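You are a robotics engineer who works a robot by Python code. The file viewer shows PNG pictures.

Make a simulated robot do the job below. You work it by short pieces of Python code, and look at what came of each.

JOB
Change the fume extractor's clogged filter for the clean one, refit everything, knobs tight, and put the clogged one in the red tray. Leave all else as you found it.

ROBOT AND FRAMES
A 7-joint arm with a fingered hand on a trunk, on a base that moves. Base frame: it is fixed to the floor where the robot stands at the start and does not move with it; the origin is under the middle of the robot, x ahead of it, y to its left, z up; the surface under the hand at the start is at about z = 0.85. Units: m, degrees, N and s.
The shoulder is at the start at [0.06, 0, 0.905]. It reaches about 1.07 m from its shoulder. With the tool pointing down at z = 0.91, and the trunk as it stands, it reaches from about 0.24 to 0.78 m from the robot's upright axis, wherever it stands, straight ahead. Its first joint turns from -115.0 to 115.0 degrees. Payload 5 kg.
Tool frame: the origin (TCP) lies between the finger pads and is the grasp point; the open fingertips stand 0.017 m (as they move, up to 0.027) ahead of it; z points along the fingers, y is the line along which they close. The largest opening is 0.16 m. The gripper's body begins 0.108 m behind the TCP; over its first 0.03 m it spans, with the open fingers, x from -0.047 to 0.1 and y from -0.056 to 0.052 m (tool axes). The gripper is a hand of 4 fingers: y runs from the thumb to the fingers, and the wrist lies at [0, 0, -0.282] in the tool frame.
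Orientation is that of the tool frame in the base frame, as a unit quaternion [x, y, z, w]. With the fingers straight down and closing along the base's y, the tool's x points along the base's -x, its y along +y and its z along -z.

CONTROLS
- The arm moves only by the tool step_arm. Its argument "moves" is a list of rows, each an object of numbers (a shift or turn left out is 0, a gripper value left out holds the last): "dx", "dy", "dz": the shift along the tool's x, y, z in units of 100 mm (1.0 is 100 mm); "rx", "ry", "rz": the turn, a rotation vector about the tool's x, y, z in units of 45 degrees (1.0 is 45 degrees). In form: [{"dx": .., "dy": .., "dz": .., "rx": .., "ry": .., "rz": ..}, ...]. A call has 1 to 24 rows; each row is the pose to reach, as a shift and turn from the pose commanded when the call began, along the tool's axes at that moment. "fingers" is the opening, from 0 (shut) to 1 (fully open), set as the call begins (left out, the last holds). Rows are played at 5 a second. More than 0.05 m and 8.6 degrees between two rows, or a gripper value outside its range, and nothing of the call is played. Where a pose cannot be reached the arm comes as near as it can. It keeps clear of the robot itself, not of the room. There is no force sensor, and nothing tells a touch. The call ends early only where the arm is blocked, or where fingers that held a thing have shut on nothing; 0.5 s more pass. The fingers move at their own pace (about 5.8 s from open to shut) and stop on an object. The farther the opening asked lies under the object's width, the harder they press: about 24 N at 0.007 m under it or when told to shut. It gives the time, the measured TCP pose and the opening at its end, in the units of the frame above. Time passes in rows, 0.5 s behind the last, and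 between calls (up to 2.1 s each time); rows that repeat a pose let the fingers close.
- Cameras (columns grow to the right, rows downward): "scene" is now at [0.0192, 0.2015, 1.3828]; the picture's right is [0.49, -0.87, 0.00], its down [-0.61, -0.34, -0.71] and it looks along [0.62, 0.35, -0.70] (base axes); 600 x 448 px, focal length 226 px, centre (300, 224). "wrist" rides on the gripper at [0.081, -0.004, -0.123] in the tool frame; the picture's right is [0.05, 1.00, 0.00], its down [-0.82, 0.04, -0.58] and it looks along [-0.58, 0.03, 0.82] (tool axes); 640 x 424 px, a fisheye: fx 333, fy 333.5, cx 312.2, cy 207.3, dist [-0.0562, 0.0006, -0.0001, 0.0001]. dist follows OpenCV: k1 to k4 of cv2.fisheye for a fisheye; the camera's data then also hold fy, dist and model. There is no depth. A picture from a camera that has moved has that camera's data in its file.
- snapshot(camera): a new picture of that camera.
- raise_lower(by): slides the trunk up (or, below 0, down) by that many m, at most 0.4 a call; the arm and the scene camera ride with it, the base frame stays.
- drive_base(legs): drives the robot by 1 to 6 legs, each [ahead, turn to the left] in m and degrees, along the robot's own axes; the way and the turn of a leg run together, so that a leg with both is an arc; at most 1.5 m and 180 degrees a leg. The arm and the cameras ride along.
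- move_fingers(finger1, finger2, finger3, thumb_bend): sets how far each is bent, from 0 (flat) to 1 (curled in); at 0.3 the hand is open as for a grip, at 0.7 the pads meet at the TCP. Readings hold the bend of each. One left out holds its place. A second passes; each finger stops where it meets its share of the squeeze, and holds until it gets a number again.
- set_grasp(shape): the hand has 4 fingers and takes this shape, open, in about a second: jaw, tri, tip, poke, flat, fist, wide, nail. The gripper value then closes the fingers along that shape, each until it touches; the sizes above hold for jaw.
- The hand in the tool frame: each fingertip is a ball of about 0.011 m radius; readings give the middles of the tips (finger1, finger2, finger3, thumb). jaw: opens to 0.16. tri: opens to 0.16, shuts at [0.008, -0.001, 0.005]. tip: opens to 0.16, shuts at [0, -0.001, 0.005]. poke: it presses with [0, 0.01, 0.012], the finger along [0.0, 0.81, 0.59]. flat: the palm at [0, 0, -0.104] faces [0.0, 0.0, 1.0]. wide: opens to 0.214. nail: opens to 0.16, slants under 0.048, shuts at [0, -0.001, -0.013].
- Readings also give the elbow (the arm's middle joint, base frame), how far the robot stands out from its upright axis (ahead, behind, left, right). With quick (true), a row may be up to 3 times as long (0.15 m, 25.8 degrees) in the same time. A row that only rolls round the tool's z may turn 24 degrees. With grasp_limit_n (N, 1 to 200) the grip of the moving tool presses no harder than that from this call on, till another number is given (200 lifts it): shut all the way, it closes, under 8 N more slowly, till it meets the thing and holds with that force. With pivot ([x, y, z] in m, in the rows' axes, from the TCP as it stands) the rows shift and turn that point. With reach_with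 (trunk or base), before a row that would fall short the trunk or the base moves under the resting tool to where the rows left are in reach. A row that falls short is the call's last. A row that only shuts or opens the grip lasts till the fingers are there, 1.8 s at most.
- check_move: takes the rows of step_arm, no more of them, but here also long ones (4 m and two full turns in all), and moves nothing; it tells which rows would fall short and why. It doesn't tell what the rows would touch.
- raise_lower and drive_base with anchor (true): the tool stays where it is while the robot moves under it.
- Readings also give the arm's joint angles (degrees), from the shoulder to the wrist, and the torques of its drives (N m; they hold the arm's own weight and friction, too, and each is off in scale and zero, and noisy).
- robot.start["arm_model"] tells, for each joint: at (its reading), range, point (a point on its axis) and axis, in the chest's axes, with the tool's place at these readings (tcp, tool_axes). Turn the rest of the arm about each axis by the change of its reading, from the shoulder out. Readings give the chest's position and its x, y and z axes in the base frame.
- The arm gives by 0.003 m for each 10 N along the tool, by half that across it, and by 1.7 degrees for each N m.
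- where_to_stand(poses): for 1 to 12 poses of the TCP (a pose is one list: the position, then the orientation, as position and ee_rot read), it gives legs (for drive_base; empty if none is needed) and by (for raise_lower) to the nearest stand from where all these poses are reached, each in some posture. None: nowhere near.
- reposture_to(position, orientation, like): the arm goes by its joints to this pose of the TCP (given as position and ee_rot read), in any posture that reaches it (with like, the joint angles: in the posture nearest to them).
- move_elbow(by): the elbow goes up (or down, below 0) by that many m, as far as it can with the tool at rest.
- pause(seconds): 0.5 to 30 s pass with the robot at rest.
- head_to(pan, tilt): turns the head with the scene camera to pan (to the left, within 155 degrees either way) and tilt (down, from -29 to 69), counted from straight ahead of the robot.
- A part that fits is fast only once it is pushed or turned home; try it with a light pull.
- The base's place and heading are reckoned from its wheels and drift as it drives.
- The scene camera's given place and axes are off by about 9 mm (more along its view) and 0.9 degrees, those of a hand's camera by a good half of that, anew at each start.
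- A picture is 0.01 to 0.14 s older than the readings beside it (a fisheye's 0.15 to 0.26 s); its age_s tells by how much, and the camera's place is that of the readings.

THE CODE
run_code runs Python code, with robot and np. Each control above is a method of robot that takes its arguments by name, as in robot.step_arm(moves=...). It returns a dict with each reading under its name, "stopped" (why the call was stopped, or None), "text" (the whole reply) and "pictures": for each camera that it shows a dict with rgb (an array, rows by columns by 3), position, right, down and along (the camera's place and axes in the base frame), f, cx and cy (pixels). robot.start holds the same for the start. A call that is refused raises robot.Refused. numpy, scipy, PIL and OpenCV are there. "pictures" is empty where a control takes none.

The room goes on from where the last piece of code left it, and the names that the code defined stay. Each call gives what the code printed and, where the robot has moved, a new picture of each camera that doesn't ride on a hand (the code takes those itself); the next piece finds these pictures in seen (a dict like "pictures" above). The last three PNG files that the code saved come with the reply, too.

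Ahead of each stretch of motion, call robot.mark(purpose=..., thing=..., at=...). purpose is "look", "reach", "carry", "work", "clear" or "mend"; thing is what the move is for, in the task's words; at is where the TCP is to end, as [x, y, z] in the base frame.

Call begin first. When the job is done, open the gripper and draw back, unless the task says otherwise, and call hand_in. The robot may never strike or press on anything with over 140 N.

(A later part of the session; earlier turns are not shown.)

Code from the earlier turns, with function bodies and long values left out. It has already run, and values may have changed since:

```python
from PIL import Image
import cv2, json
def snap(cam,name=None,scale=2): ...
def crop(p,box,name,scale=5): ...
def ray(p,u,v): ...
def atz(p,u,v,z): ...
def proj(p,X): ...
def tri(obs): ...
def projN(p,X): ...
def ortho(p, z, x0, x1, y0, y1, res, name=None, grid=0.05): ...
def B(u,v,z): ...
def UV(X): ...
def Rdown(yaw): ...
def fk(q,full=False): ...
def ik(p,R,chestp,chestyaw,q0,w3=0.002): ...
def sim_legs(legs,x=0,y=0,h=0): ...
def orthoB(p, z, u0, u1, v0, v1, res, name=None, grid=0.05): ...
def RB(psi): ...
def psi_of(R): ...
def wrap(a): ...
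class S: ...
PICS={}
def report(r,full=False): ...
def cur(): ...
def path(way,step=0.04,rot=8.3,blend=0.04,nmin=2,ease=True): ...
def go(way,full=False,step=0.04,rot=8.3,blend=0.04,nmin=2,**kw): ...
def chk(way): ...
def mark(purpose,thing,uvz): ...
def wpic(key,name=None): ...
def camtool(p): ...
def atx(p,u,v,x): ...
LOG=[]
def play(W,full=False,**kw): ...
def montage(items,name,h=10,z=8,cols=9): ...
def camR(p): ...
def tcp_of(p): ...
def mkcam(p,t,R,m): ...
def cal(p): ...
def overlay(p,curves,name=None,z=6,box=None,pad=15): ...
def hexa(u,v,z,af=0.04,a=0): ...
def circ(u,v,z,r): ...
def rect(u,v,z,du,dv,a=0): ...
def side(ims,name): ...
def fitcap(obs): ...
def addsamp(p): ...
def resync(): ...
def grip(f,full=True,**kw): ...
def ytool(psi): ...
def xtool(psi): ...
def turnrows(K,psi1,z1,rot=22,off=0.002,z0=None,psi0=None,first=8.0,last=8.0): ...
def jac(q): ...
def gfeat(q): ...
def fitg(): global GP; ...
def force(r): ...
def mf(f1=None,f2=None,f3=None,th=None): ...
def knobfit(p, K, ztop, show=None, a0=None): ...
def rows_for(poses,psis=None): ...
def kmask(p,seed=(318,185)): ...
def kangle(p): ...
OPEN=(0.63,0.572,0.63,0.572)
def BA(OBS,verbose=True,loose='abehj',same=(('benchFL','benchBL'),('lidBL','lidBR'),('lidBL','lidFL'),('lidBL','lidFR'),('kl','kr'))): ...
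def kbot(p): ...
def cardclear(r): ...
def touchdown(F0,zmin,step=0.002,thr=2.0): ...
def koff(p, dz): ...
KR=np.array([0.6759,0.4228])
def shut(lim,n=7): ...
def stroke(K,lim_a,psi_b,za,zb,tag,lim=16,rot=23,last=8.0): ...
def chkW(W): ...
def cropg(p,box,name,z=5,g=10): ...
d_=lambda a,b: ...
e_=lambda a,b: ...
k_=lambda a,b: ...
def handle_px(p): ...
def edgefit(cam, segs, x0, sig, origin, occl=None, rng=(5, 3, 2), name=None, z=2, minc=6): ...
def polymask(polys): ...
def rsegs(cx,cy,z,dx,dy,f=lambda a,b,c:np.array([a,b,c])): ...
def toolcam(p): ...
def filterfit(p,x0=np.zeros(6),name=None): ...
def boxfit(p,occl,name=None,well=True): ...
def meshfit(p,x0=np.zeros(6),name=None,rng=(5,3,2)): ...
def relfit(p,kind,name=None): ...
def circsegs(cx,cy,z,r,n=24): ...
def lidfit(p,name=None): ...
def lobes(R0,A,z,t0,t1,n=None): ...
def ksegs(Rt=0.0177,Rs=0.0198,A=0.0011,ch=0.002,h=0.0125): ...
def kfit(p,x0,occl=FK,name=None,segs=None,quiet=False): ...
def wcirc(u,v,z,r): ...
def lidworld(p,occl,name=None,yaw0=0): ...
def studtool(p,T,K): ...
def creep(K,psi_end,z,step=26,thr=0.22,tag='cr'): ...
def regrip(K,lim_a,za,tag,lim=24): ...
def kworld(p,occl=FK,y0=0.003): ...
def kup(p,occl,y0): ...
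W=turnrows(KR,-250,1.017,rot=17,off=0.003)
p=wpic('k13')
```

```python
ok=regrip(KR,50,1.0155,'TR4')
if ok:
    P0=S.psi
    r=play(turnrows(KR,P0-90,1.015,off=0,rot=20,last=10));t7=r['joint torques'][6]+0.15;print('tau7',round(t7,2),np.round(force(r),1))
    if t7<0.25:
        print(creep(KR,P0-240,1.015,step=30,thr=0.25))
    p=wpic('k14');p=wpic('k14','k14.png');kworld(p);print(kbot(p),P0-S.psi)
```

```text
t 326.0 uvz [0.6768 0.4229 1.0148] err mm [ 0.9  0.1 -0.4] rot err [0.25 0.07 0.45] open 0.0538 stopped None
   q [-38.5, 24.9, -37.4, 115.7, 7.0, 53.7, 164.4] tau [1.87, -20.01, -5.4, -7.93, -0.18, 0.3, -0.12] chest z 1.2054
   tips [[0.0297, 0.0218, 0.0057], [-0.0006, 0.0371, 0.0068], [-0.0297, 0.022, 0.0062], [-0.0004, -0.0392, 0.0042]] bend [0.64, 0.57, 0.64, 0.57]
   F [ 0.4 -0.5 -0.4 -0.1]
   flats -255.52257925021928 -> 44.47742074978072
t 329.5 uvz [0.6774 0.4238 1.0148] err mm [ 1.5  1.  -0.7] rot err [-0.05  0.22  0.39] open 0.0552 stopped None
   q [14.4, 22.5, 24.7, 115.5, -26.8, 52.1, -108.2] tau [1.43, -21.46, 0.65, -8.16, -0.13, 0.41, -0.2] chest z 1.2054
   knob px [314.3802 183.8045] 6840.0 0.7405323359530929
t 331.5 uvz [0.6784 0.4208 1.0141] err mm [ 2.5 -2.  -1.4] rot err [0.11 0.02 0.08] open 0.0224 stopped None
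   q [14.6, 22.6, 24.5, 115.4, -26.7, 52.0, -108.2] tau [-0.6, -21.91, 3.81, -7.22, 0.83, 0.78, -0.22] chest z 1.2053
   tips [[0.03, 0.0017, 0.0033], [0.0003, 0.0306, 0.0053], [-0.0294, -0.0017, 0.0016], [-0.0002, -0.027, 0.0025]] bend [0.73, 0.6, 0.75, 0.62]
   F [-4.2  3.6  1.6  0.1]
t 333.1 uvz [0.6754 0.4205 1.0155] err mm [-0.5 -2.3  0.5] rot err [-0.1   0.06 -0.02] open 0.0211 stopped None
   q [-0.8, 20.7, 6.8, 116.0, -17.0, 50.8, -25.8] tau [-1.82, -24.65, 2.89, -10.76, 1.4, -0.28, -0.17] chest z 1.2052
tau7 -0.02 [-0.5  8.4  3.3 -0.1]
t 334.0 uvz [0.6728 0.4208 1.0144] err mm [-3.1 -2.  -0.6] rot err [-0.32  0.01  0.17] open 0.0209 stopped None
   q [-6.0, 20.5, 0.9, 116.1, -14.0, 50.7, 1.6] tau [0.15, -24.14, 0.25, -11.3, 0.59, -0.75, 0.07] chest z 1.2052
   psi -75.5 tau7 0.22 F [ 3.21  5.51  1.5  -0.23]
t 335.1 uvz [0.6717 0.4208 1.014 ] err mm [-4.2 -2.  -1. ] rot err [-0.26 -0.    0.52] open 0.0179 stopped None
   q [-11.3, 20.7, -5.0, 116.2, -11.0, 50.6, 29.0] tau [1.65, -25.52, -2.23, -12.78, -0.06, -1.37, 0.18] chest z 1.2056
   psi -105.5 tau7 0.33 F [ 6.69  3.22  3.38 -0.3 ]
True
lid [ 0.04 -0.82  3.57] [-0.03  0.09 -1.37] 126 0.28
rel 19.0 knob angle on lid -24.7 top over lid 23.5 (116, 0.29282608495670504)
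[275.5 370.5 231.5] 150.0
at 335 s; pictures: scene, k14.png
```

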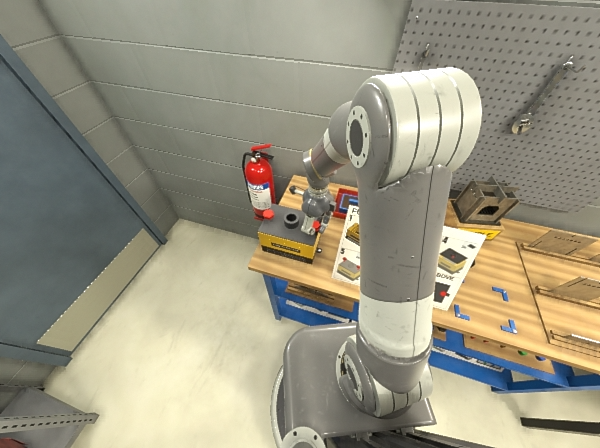

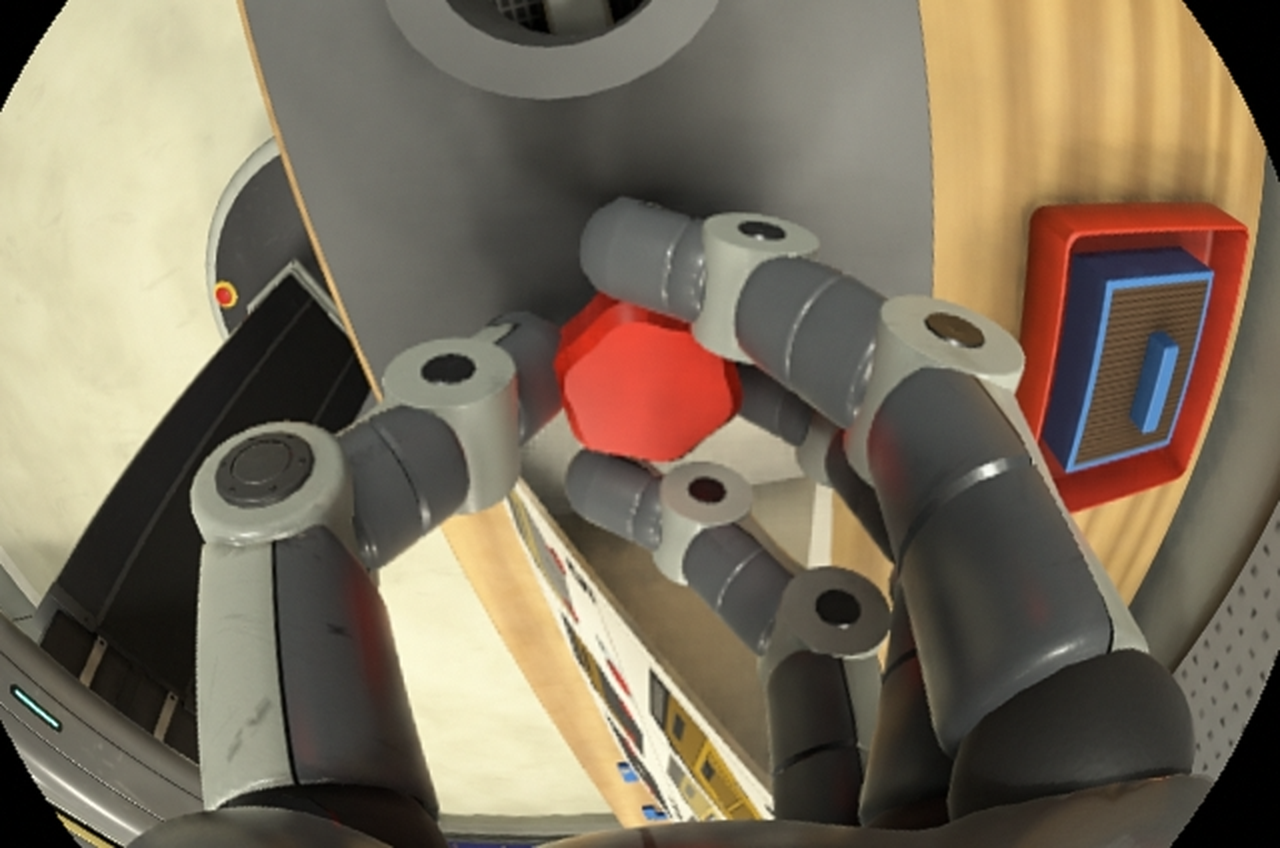

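```python
q0=S.psi
r=play([(*KR,1.015,q0-8),(*KR,1.015,q0-15),(*KR,1.015,q0-22)],True,grasp_limit_n=200)
print('tau7',round(r['joint torques'][6]+0.15,2),np.round(force(r),2))
p=wpic('k15');p=wpic('k15','k15.png');kworld(p);print(kbot(p))
for k in ['d','e','f','v','R1']:
    print(k,end=' ');kworld(PICS[k])
ims=[cv2.resize(PICS[k]['rgb'][125:245,260:390],None,fx=2,fy=2,interpolation=cv2.INTER_CUBIC) for k in ['d','e','v','R1','k14','k15']]
Image.fromarray(np.hstack(ims)).save('cmp.png')
```

```text
t 336.1 uvz [0.6731 0.4235 1.0118] err mm [-2.8  0.7 -3.2] rot err [-0.32  0.26  1.14] open 0.0172 stopped None
   q [-15.2, 21.1, -9.3, 115.9, -8.8, 51.0, 48.4] tau [2.53, -25.11, -3.5, -12.56, -0.13, -0.85, 0.33] chest z 1.2056
   tips [[0.0302, -0.0045, 0.0014], [0.0, 0.0286, 0.0057], [-0.0294, -0.0053, 0.0008], [-0.0003, -0.0247, 0.0031]] bend [0.75, 0.61, 0.76, 0.63]
tau7 0.48 [ 5.69  1.33  4.76 -0.48]
lid [ 1.79 -0.05  1.01] [-0.02 -0.17 -2.43] 175 0.24
rel 27.4 knob angle on lid 23.4 top over lid 27.4 (96, 0.2805092054404573)
[277.5 373.5 230.5]
d lid [0.22 0.32 2.15] [-0.   -0.01 -0.12] 228 0.25
rel 0.2 knob angle on lid 0.3 top over lid 26.7 (106, 0.28245329939257824)
e lid [0.19 1.23 2.68] [0.09 0.12 2.07] 284 0.49
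rel -0.3 knob angle on lid -2.5 top over lid 25.1 (101, 0.2734115019678246)
f lid [0.37 0.92 1.53] [ 0.   -0.03  2.09] 126 0.23
rel -2.7 knob angle on lid 25.4 top over lid 27.1 (105, 0.41970545577486884)
v lid [-0.02 -2.61  3.29] [-0.11 -0.1  -0.5 ] 261 0.26
rel -0.9 knob angle on lid -0.3 top over lid 23.1 (114, 0.30061321350349135)
R1 lid [ 0.3  -3.57  4.13] [-0.2 -0.1  2.2] 283 0.47
rel -0.4 knob angle on lid -22.6 top over lid 23.8 (105, 0.276345159410269)
at 336 s; pictures: scene, k15.png, cmp.png
```

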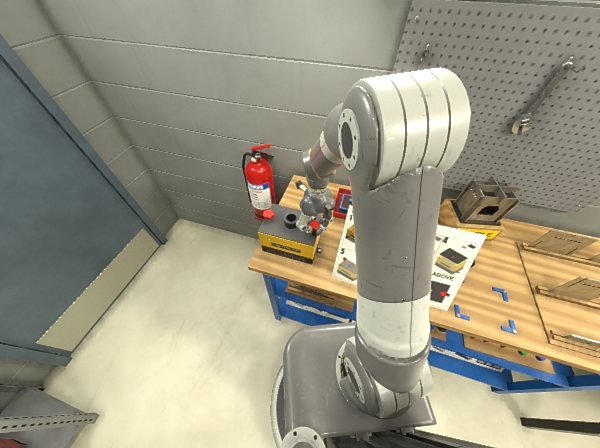

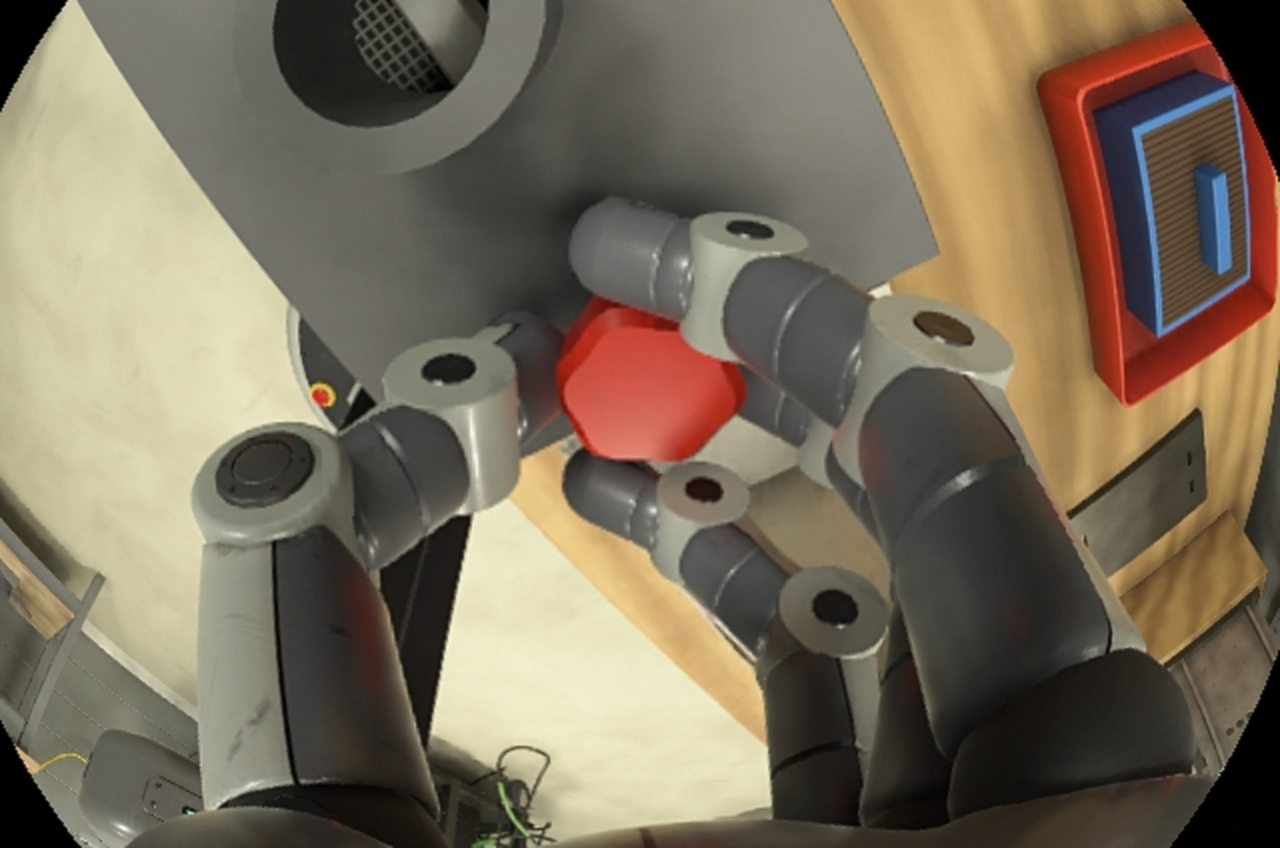

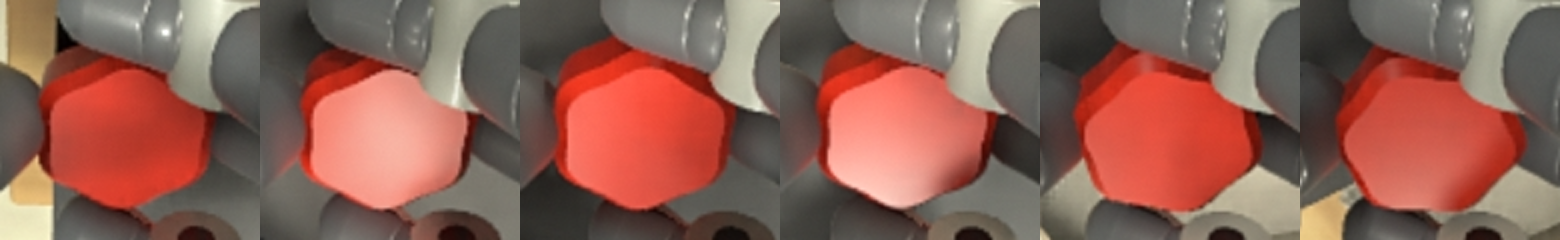

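```python
q0=S.psi
r=play([(*KR,1.0145,q0-6),(*KR,1.0145,q0-12)],True)
print('tau7',round(r['joint torques'][6]+0.15,2),np.round(force(r),2))
p=wpic('k16');p=wpic('k16','k16.png');kworld(p);print(kbot(p))
```

```text
t 336.8 uvz [0.6743 0.4232 1.0122] err mm [-1.6  0.4 -2.3] rot err [0.   0.   1.05] open 0.0168 stopped None
   q [-17.2, 21.2, -11.8, 116.0, -7.1, 50.6, 59.3] tau [4.54, -23.91, -3.61, -9.06, -0.52, 0.23, 0.49] chest z 1.2068
   tips [[0.0298, -0.0033, 0.0013], [0.0001, 0.0272, 0.0065], [-0.0299, -0.0054, 0.0009], [-0.0003, -0.0247, 0.0031]] bend [0.75, 0.61, 0.76, 0.63]
tau7 0.64 [ 1.86 -2.58  3.47 -0.57]
lid [ 1.39 -1.15  1.4 ] [-0.   -0.16 -2.15] 233 0.25
rel 26.1 knob angle on lid 9.8 top over lid 27.8 (70, 0.47634981260365145)
[277.5 371.5 235.5]
at 337 s; pictures: scene, k16.png
```

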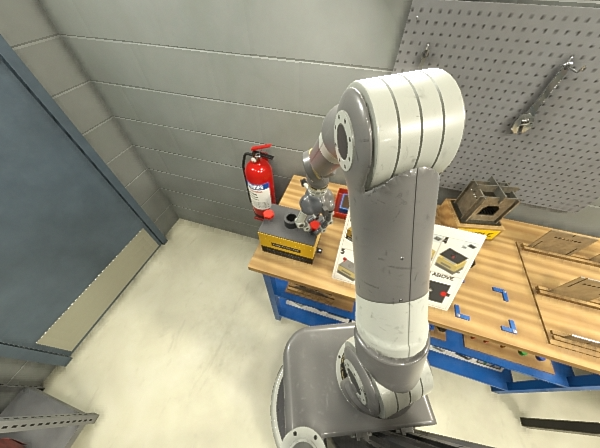

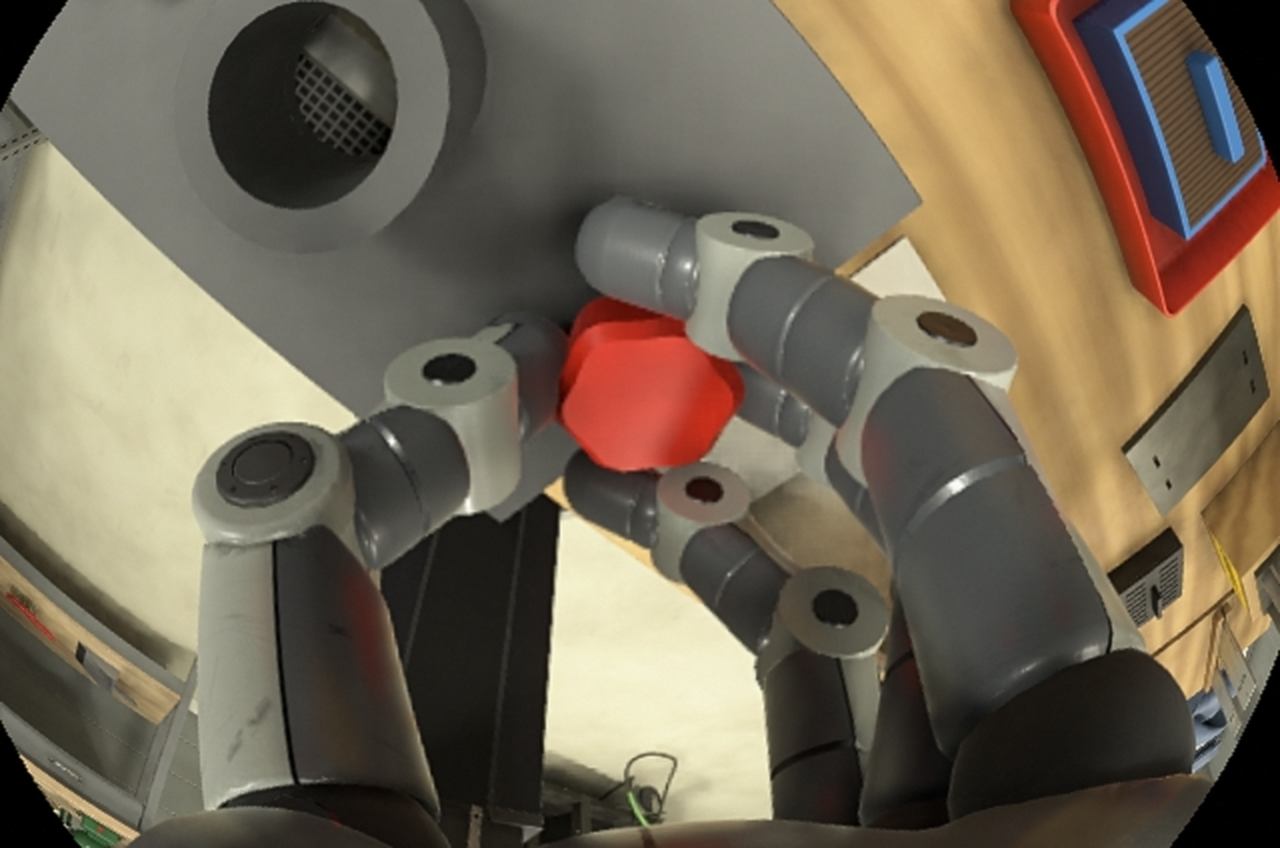

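```python
mark('clear','right knob',(0.63,0.50,1.18))
r=mf(*OPEN)
p=wpic('k17');p=wpic('k17','k17.png');print(kworld(p,None,0),kangle(p))
way=[(*KR,1.07,S.psi),(0.63,0.51,1.19,-100)]
W=path(way,step=0.035,rot=8,blend=0.03);print(np.round(W,3));chkW(W)
```

```text
t 338.0 uvz [0.6766 0.4224 1.0144] err mm [ 0.7 -0.4 -0.1] rot err [-0.02  0.11  0.22] open 0.0538 stopped None
   q [-17.1, 21.1, -12.0, 115.7, -7.2, 51.0, 59.7] tau [2.0, -22.6, -2.59, -8.36, -0.28, 0.33, -0.15] chest z 1.2067
   tips [[0.029, 0.0223, 0.0065], [0.0002, 0.037, 0.0051], [-0.0301, 0.0175, 0.0063], [0.0004, -0.0385, 0.0036]] bend [0.64, 0.57, 0.67, 0.57]
   F [ 0.1 -0.6  1.4 -0. ]
lid [ 1.36 -1.43  0.8 ] [-0.08 -0.21  0.14] 246 0.25
rel -17.5 knob angle on lid 23.0 top over lid 28.5 (144, 0.27816431704248956)
-156.9898285923007 -18.955021174578636
[[   0.676    0.423    1.03  -139.523]
 [   0.675    0.425    1.062 -138.48 ]
 [   0.668    0.438    1.09  -132.792]
 [   0.66     0.454    1.113 -125.505]
 [   0.651    0.47     1.135 -118.218]
 [   0.643    0.486    1.157 -110.931]
 [   0.634    0.502    1.179 -103.644]
 [   0.63     0.51     1.19  -100.   ]]
8 every row is in reach
at 338 s; pictures: scene, k17.png
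```

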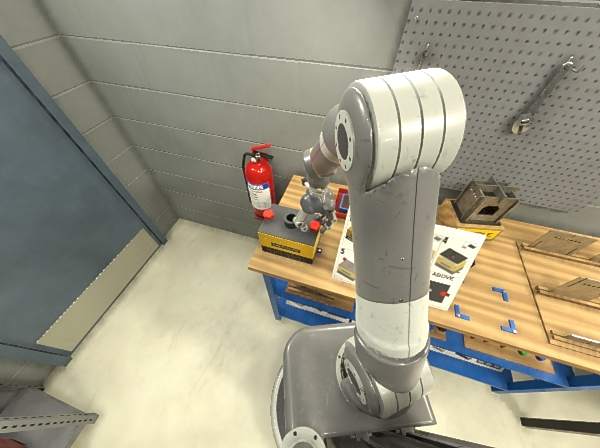

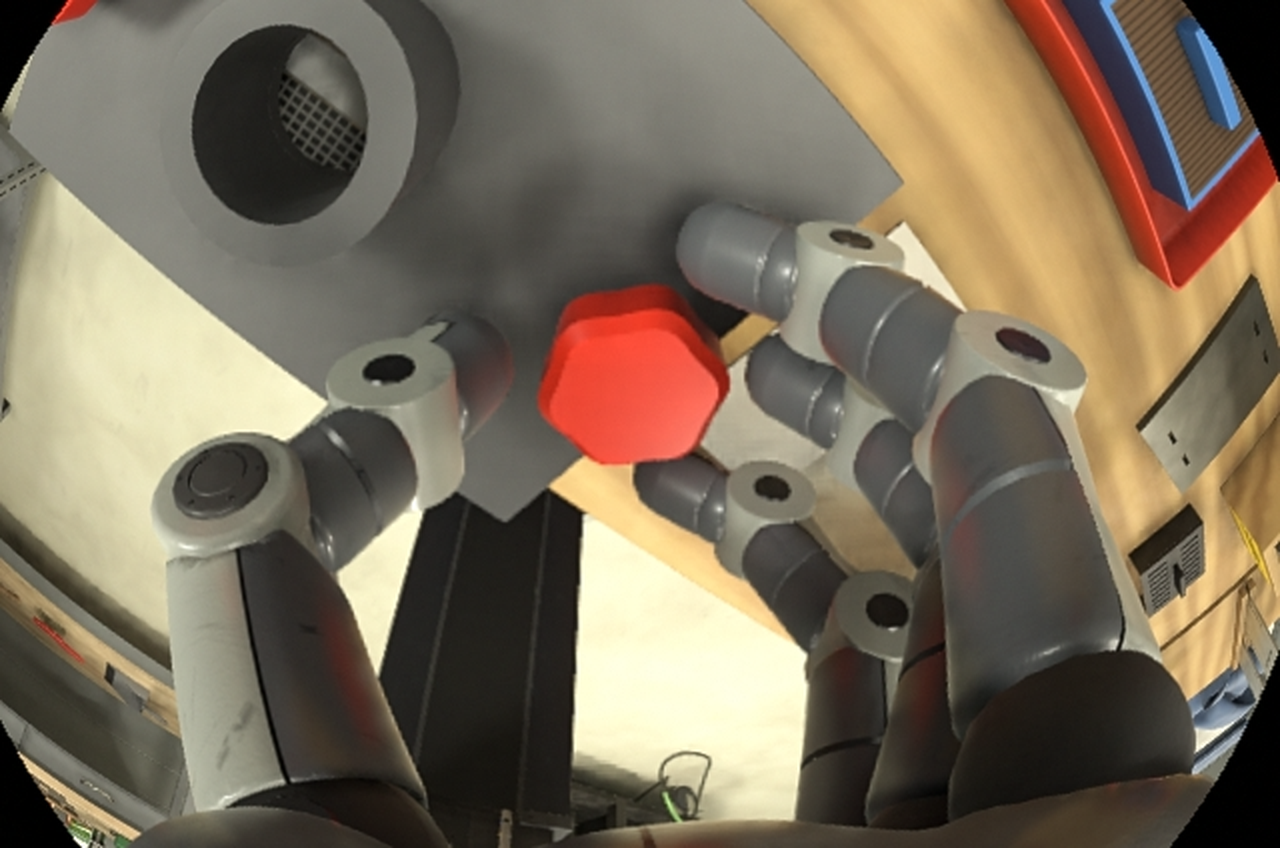

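```python
mark('clear','right knob',(0.63,0.51,1.19))
r=play(W,True,fingers=0.7)
p=wpic('end');p=wpic('end','end.png')
s=snap('scene');crop(s,(215,150,420,300),'sc.png',5)
s0=robot.start['pictures']['scene'];Image.fromarray(s0['rgb']).resize((1200,896),Image.LANCZOS).save('s0.png')
```

```text
t 340.1 uvz [0.6305 0.5107 1.1903] err mm [0.5 0.7 0.3] rot err [-0.04 -0.16  0.36] open 0.1098 stopped None
   q [-22.3, 10.0, -4.1, 101.6, -22.4, 80.9, 26.8] tau [2.38, -20.6, -1.53, -11.38, -0.15, 0.29, -0.13] chest z 1.2067
   tips [[0.0296, 0.0672, 0.0069], [-0.0004, 0.066, 0.0058], [-0.0297, 0.066, 0.0068], [0.0004, -0.0684, 0.0041]] bend [0.42, 0.42, 0.42, 0.43]
at 340 s; pictures: scene, end.png, sc.png, s0.png
```

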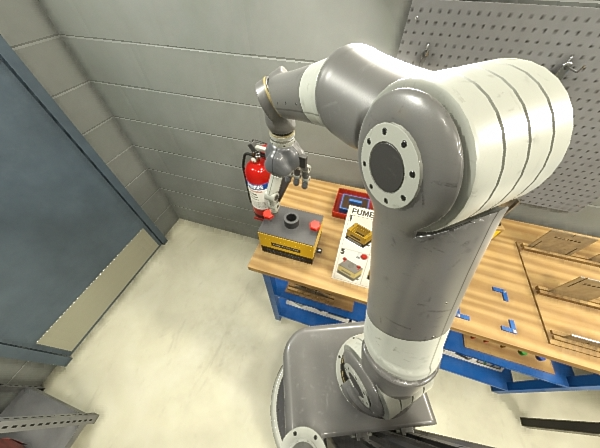

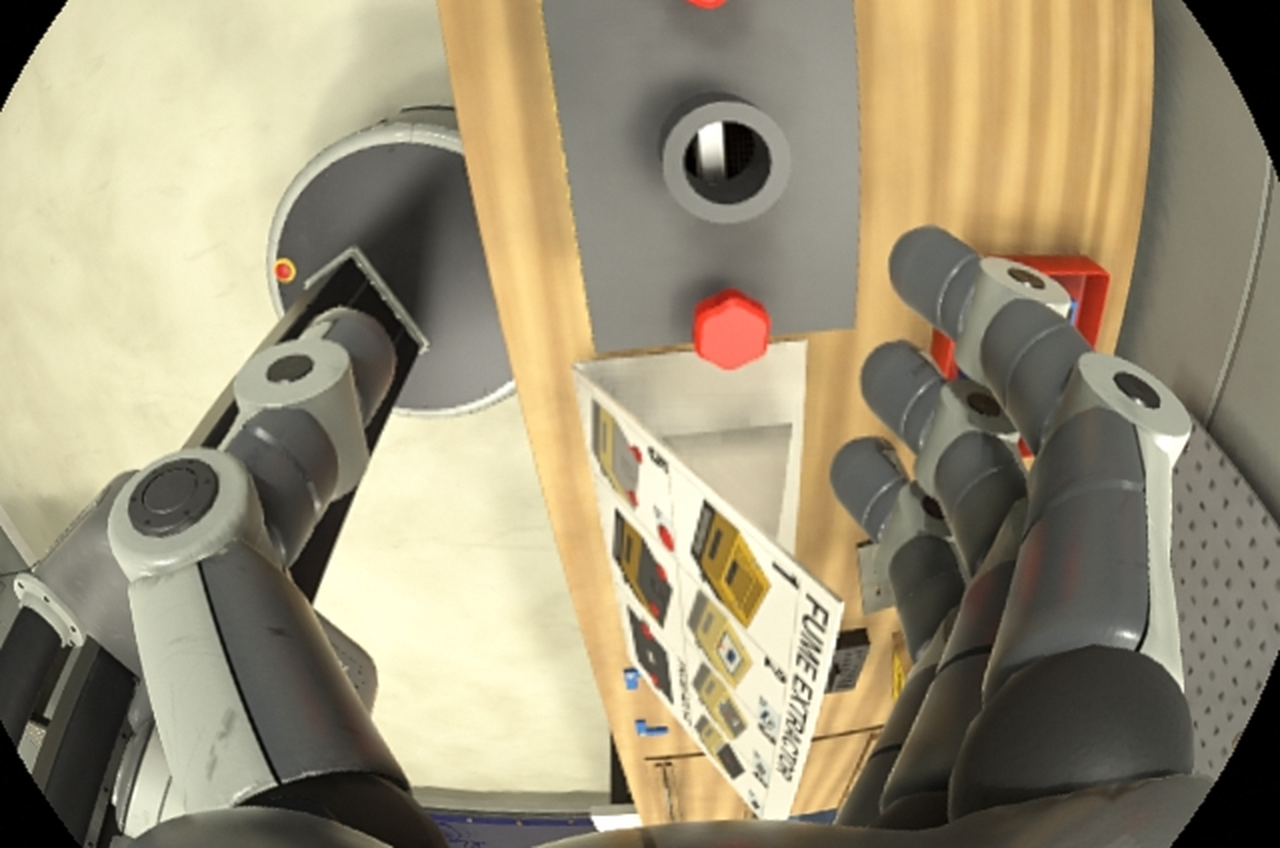

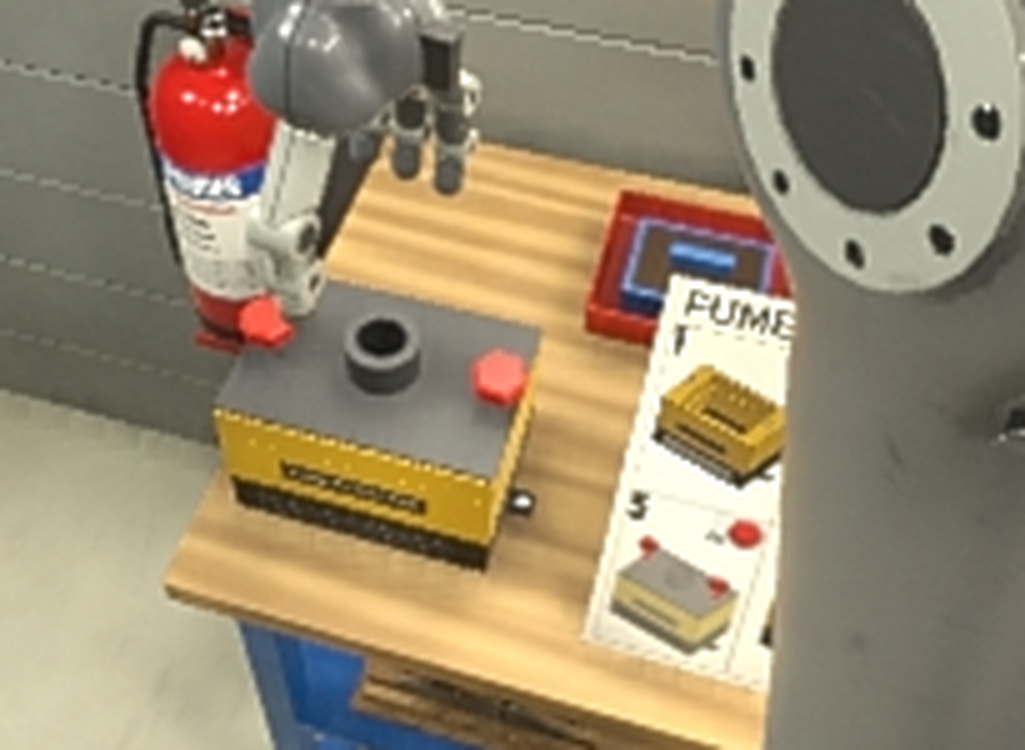

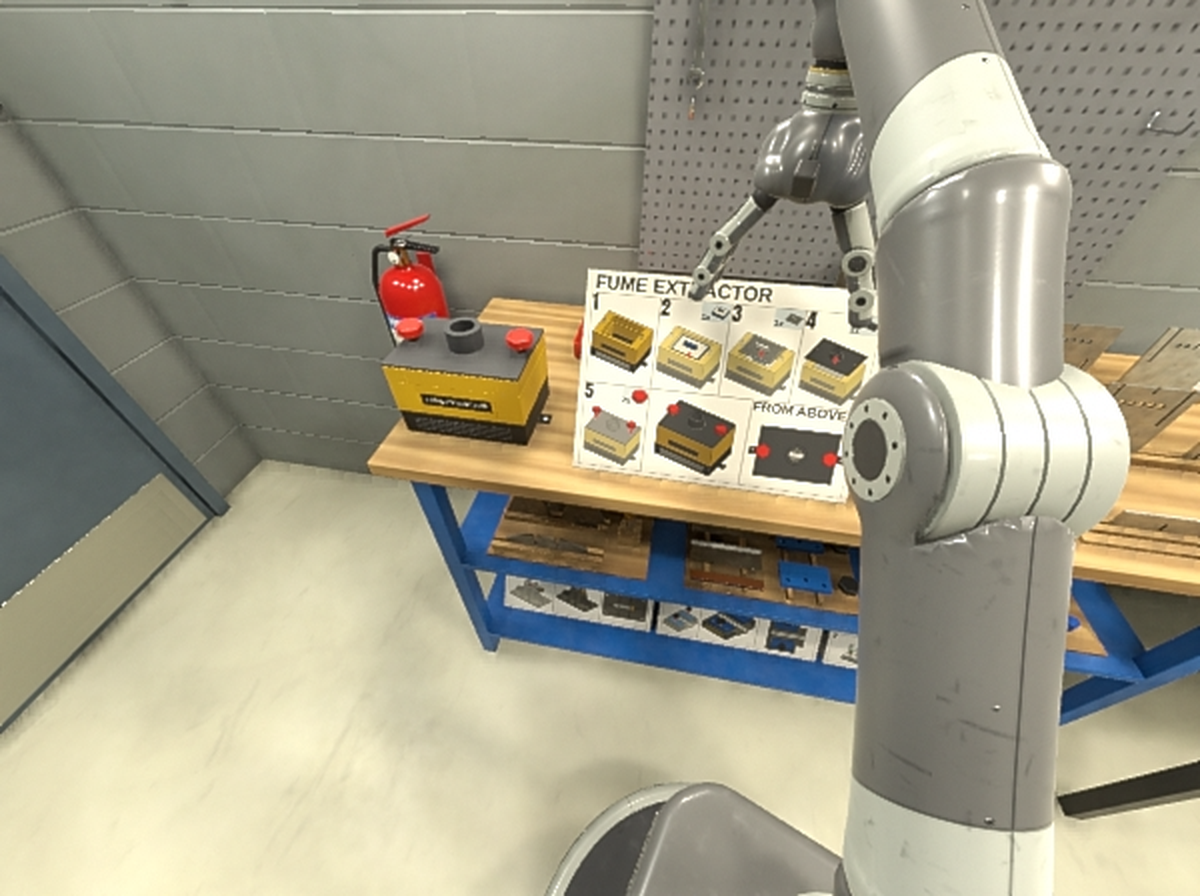

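```python
q=cal(PICS['k17'])
pts=[atz(q,1165/2,575/2,0.889),atz(q,1185/2,492/2,0.851),atz(q,1140/2,428/2,0.851),atz(q,1175/2,288/2,0.885)]
print([np.round(UV(a),3) for a in pts])
ims=[]
for k in ['1','2','a','k17']:
    im=PICS[k]['rgb'].copy()
    for a in projN(cal(PICS[k]),np.array(pts)):
        cv2.circle(im,tuple(np.round(a).astype(int)),4,(0,255,0),1)
    ims.append(im)
Image.fromarray(np.vstack([np.hstack(ims[:2]),np.hstack(ims[2:])])).save('chk.png')
```

```text
[array([ 0.807, -0.114,  0.889]), array([ 0.862, -0.079,  0.851]), array([0.832, 0.057, 0.851]), array([0.879, 0.188, 0.885])]
at 340 s; pictures: chk.png
```

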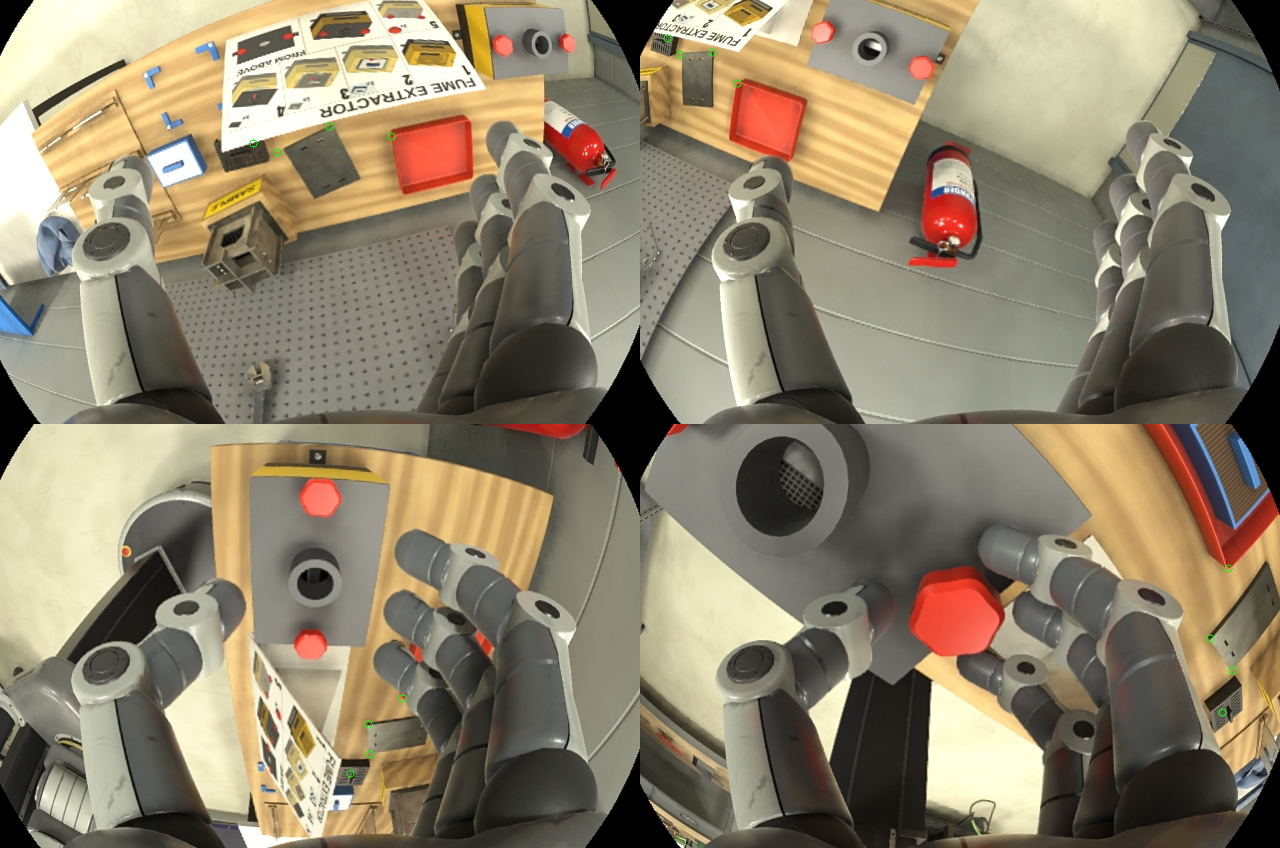

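Request:
hand_in()

```text
Handed in.
```

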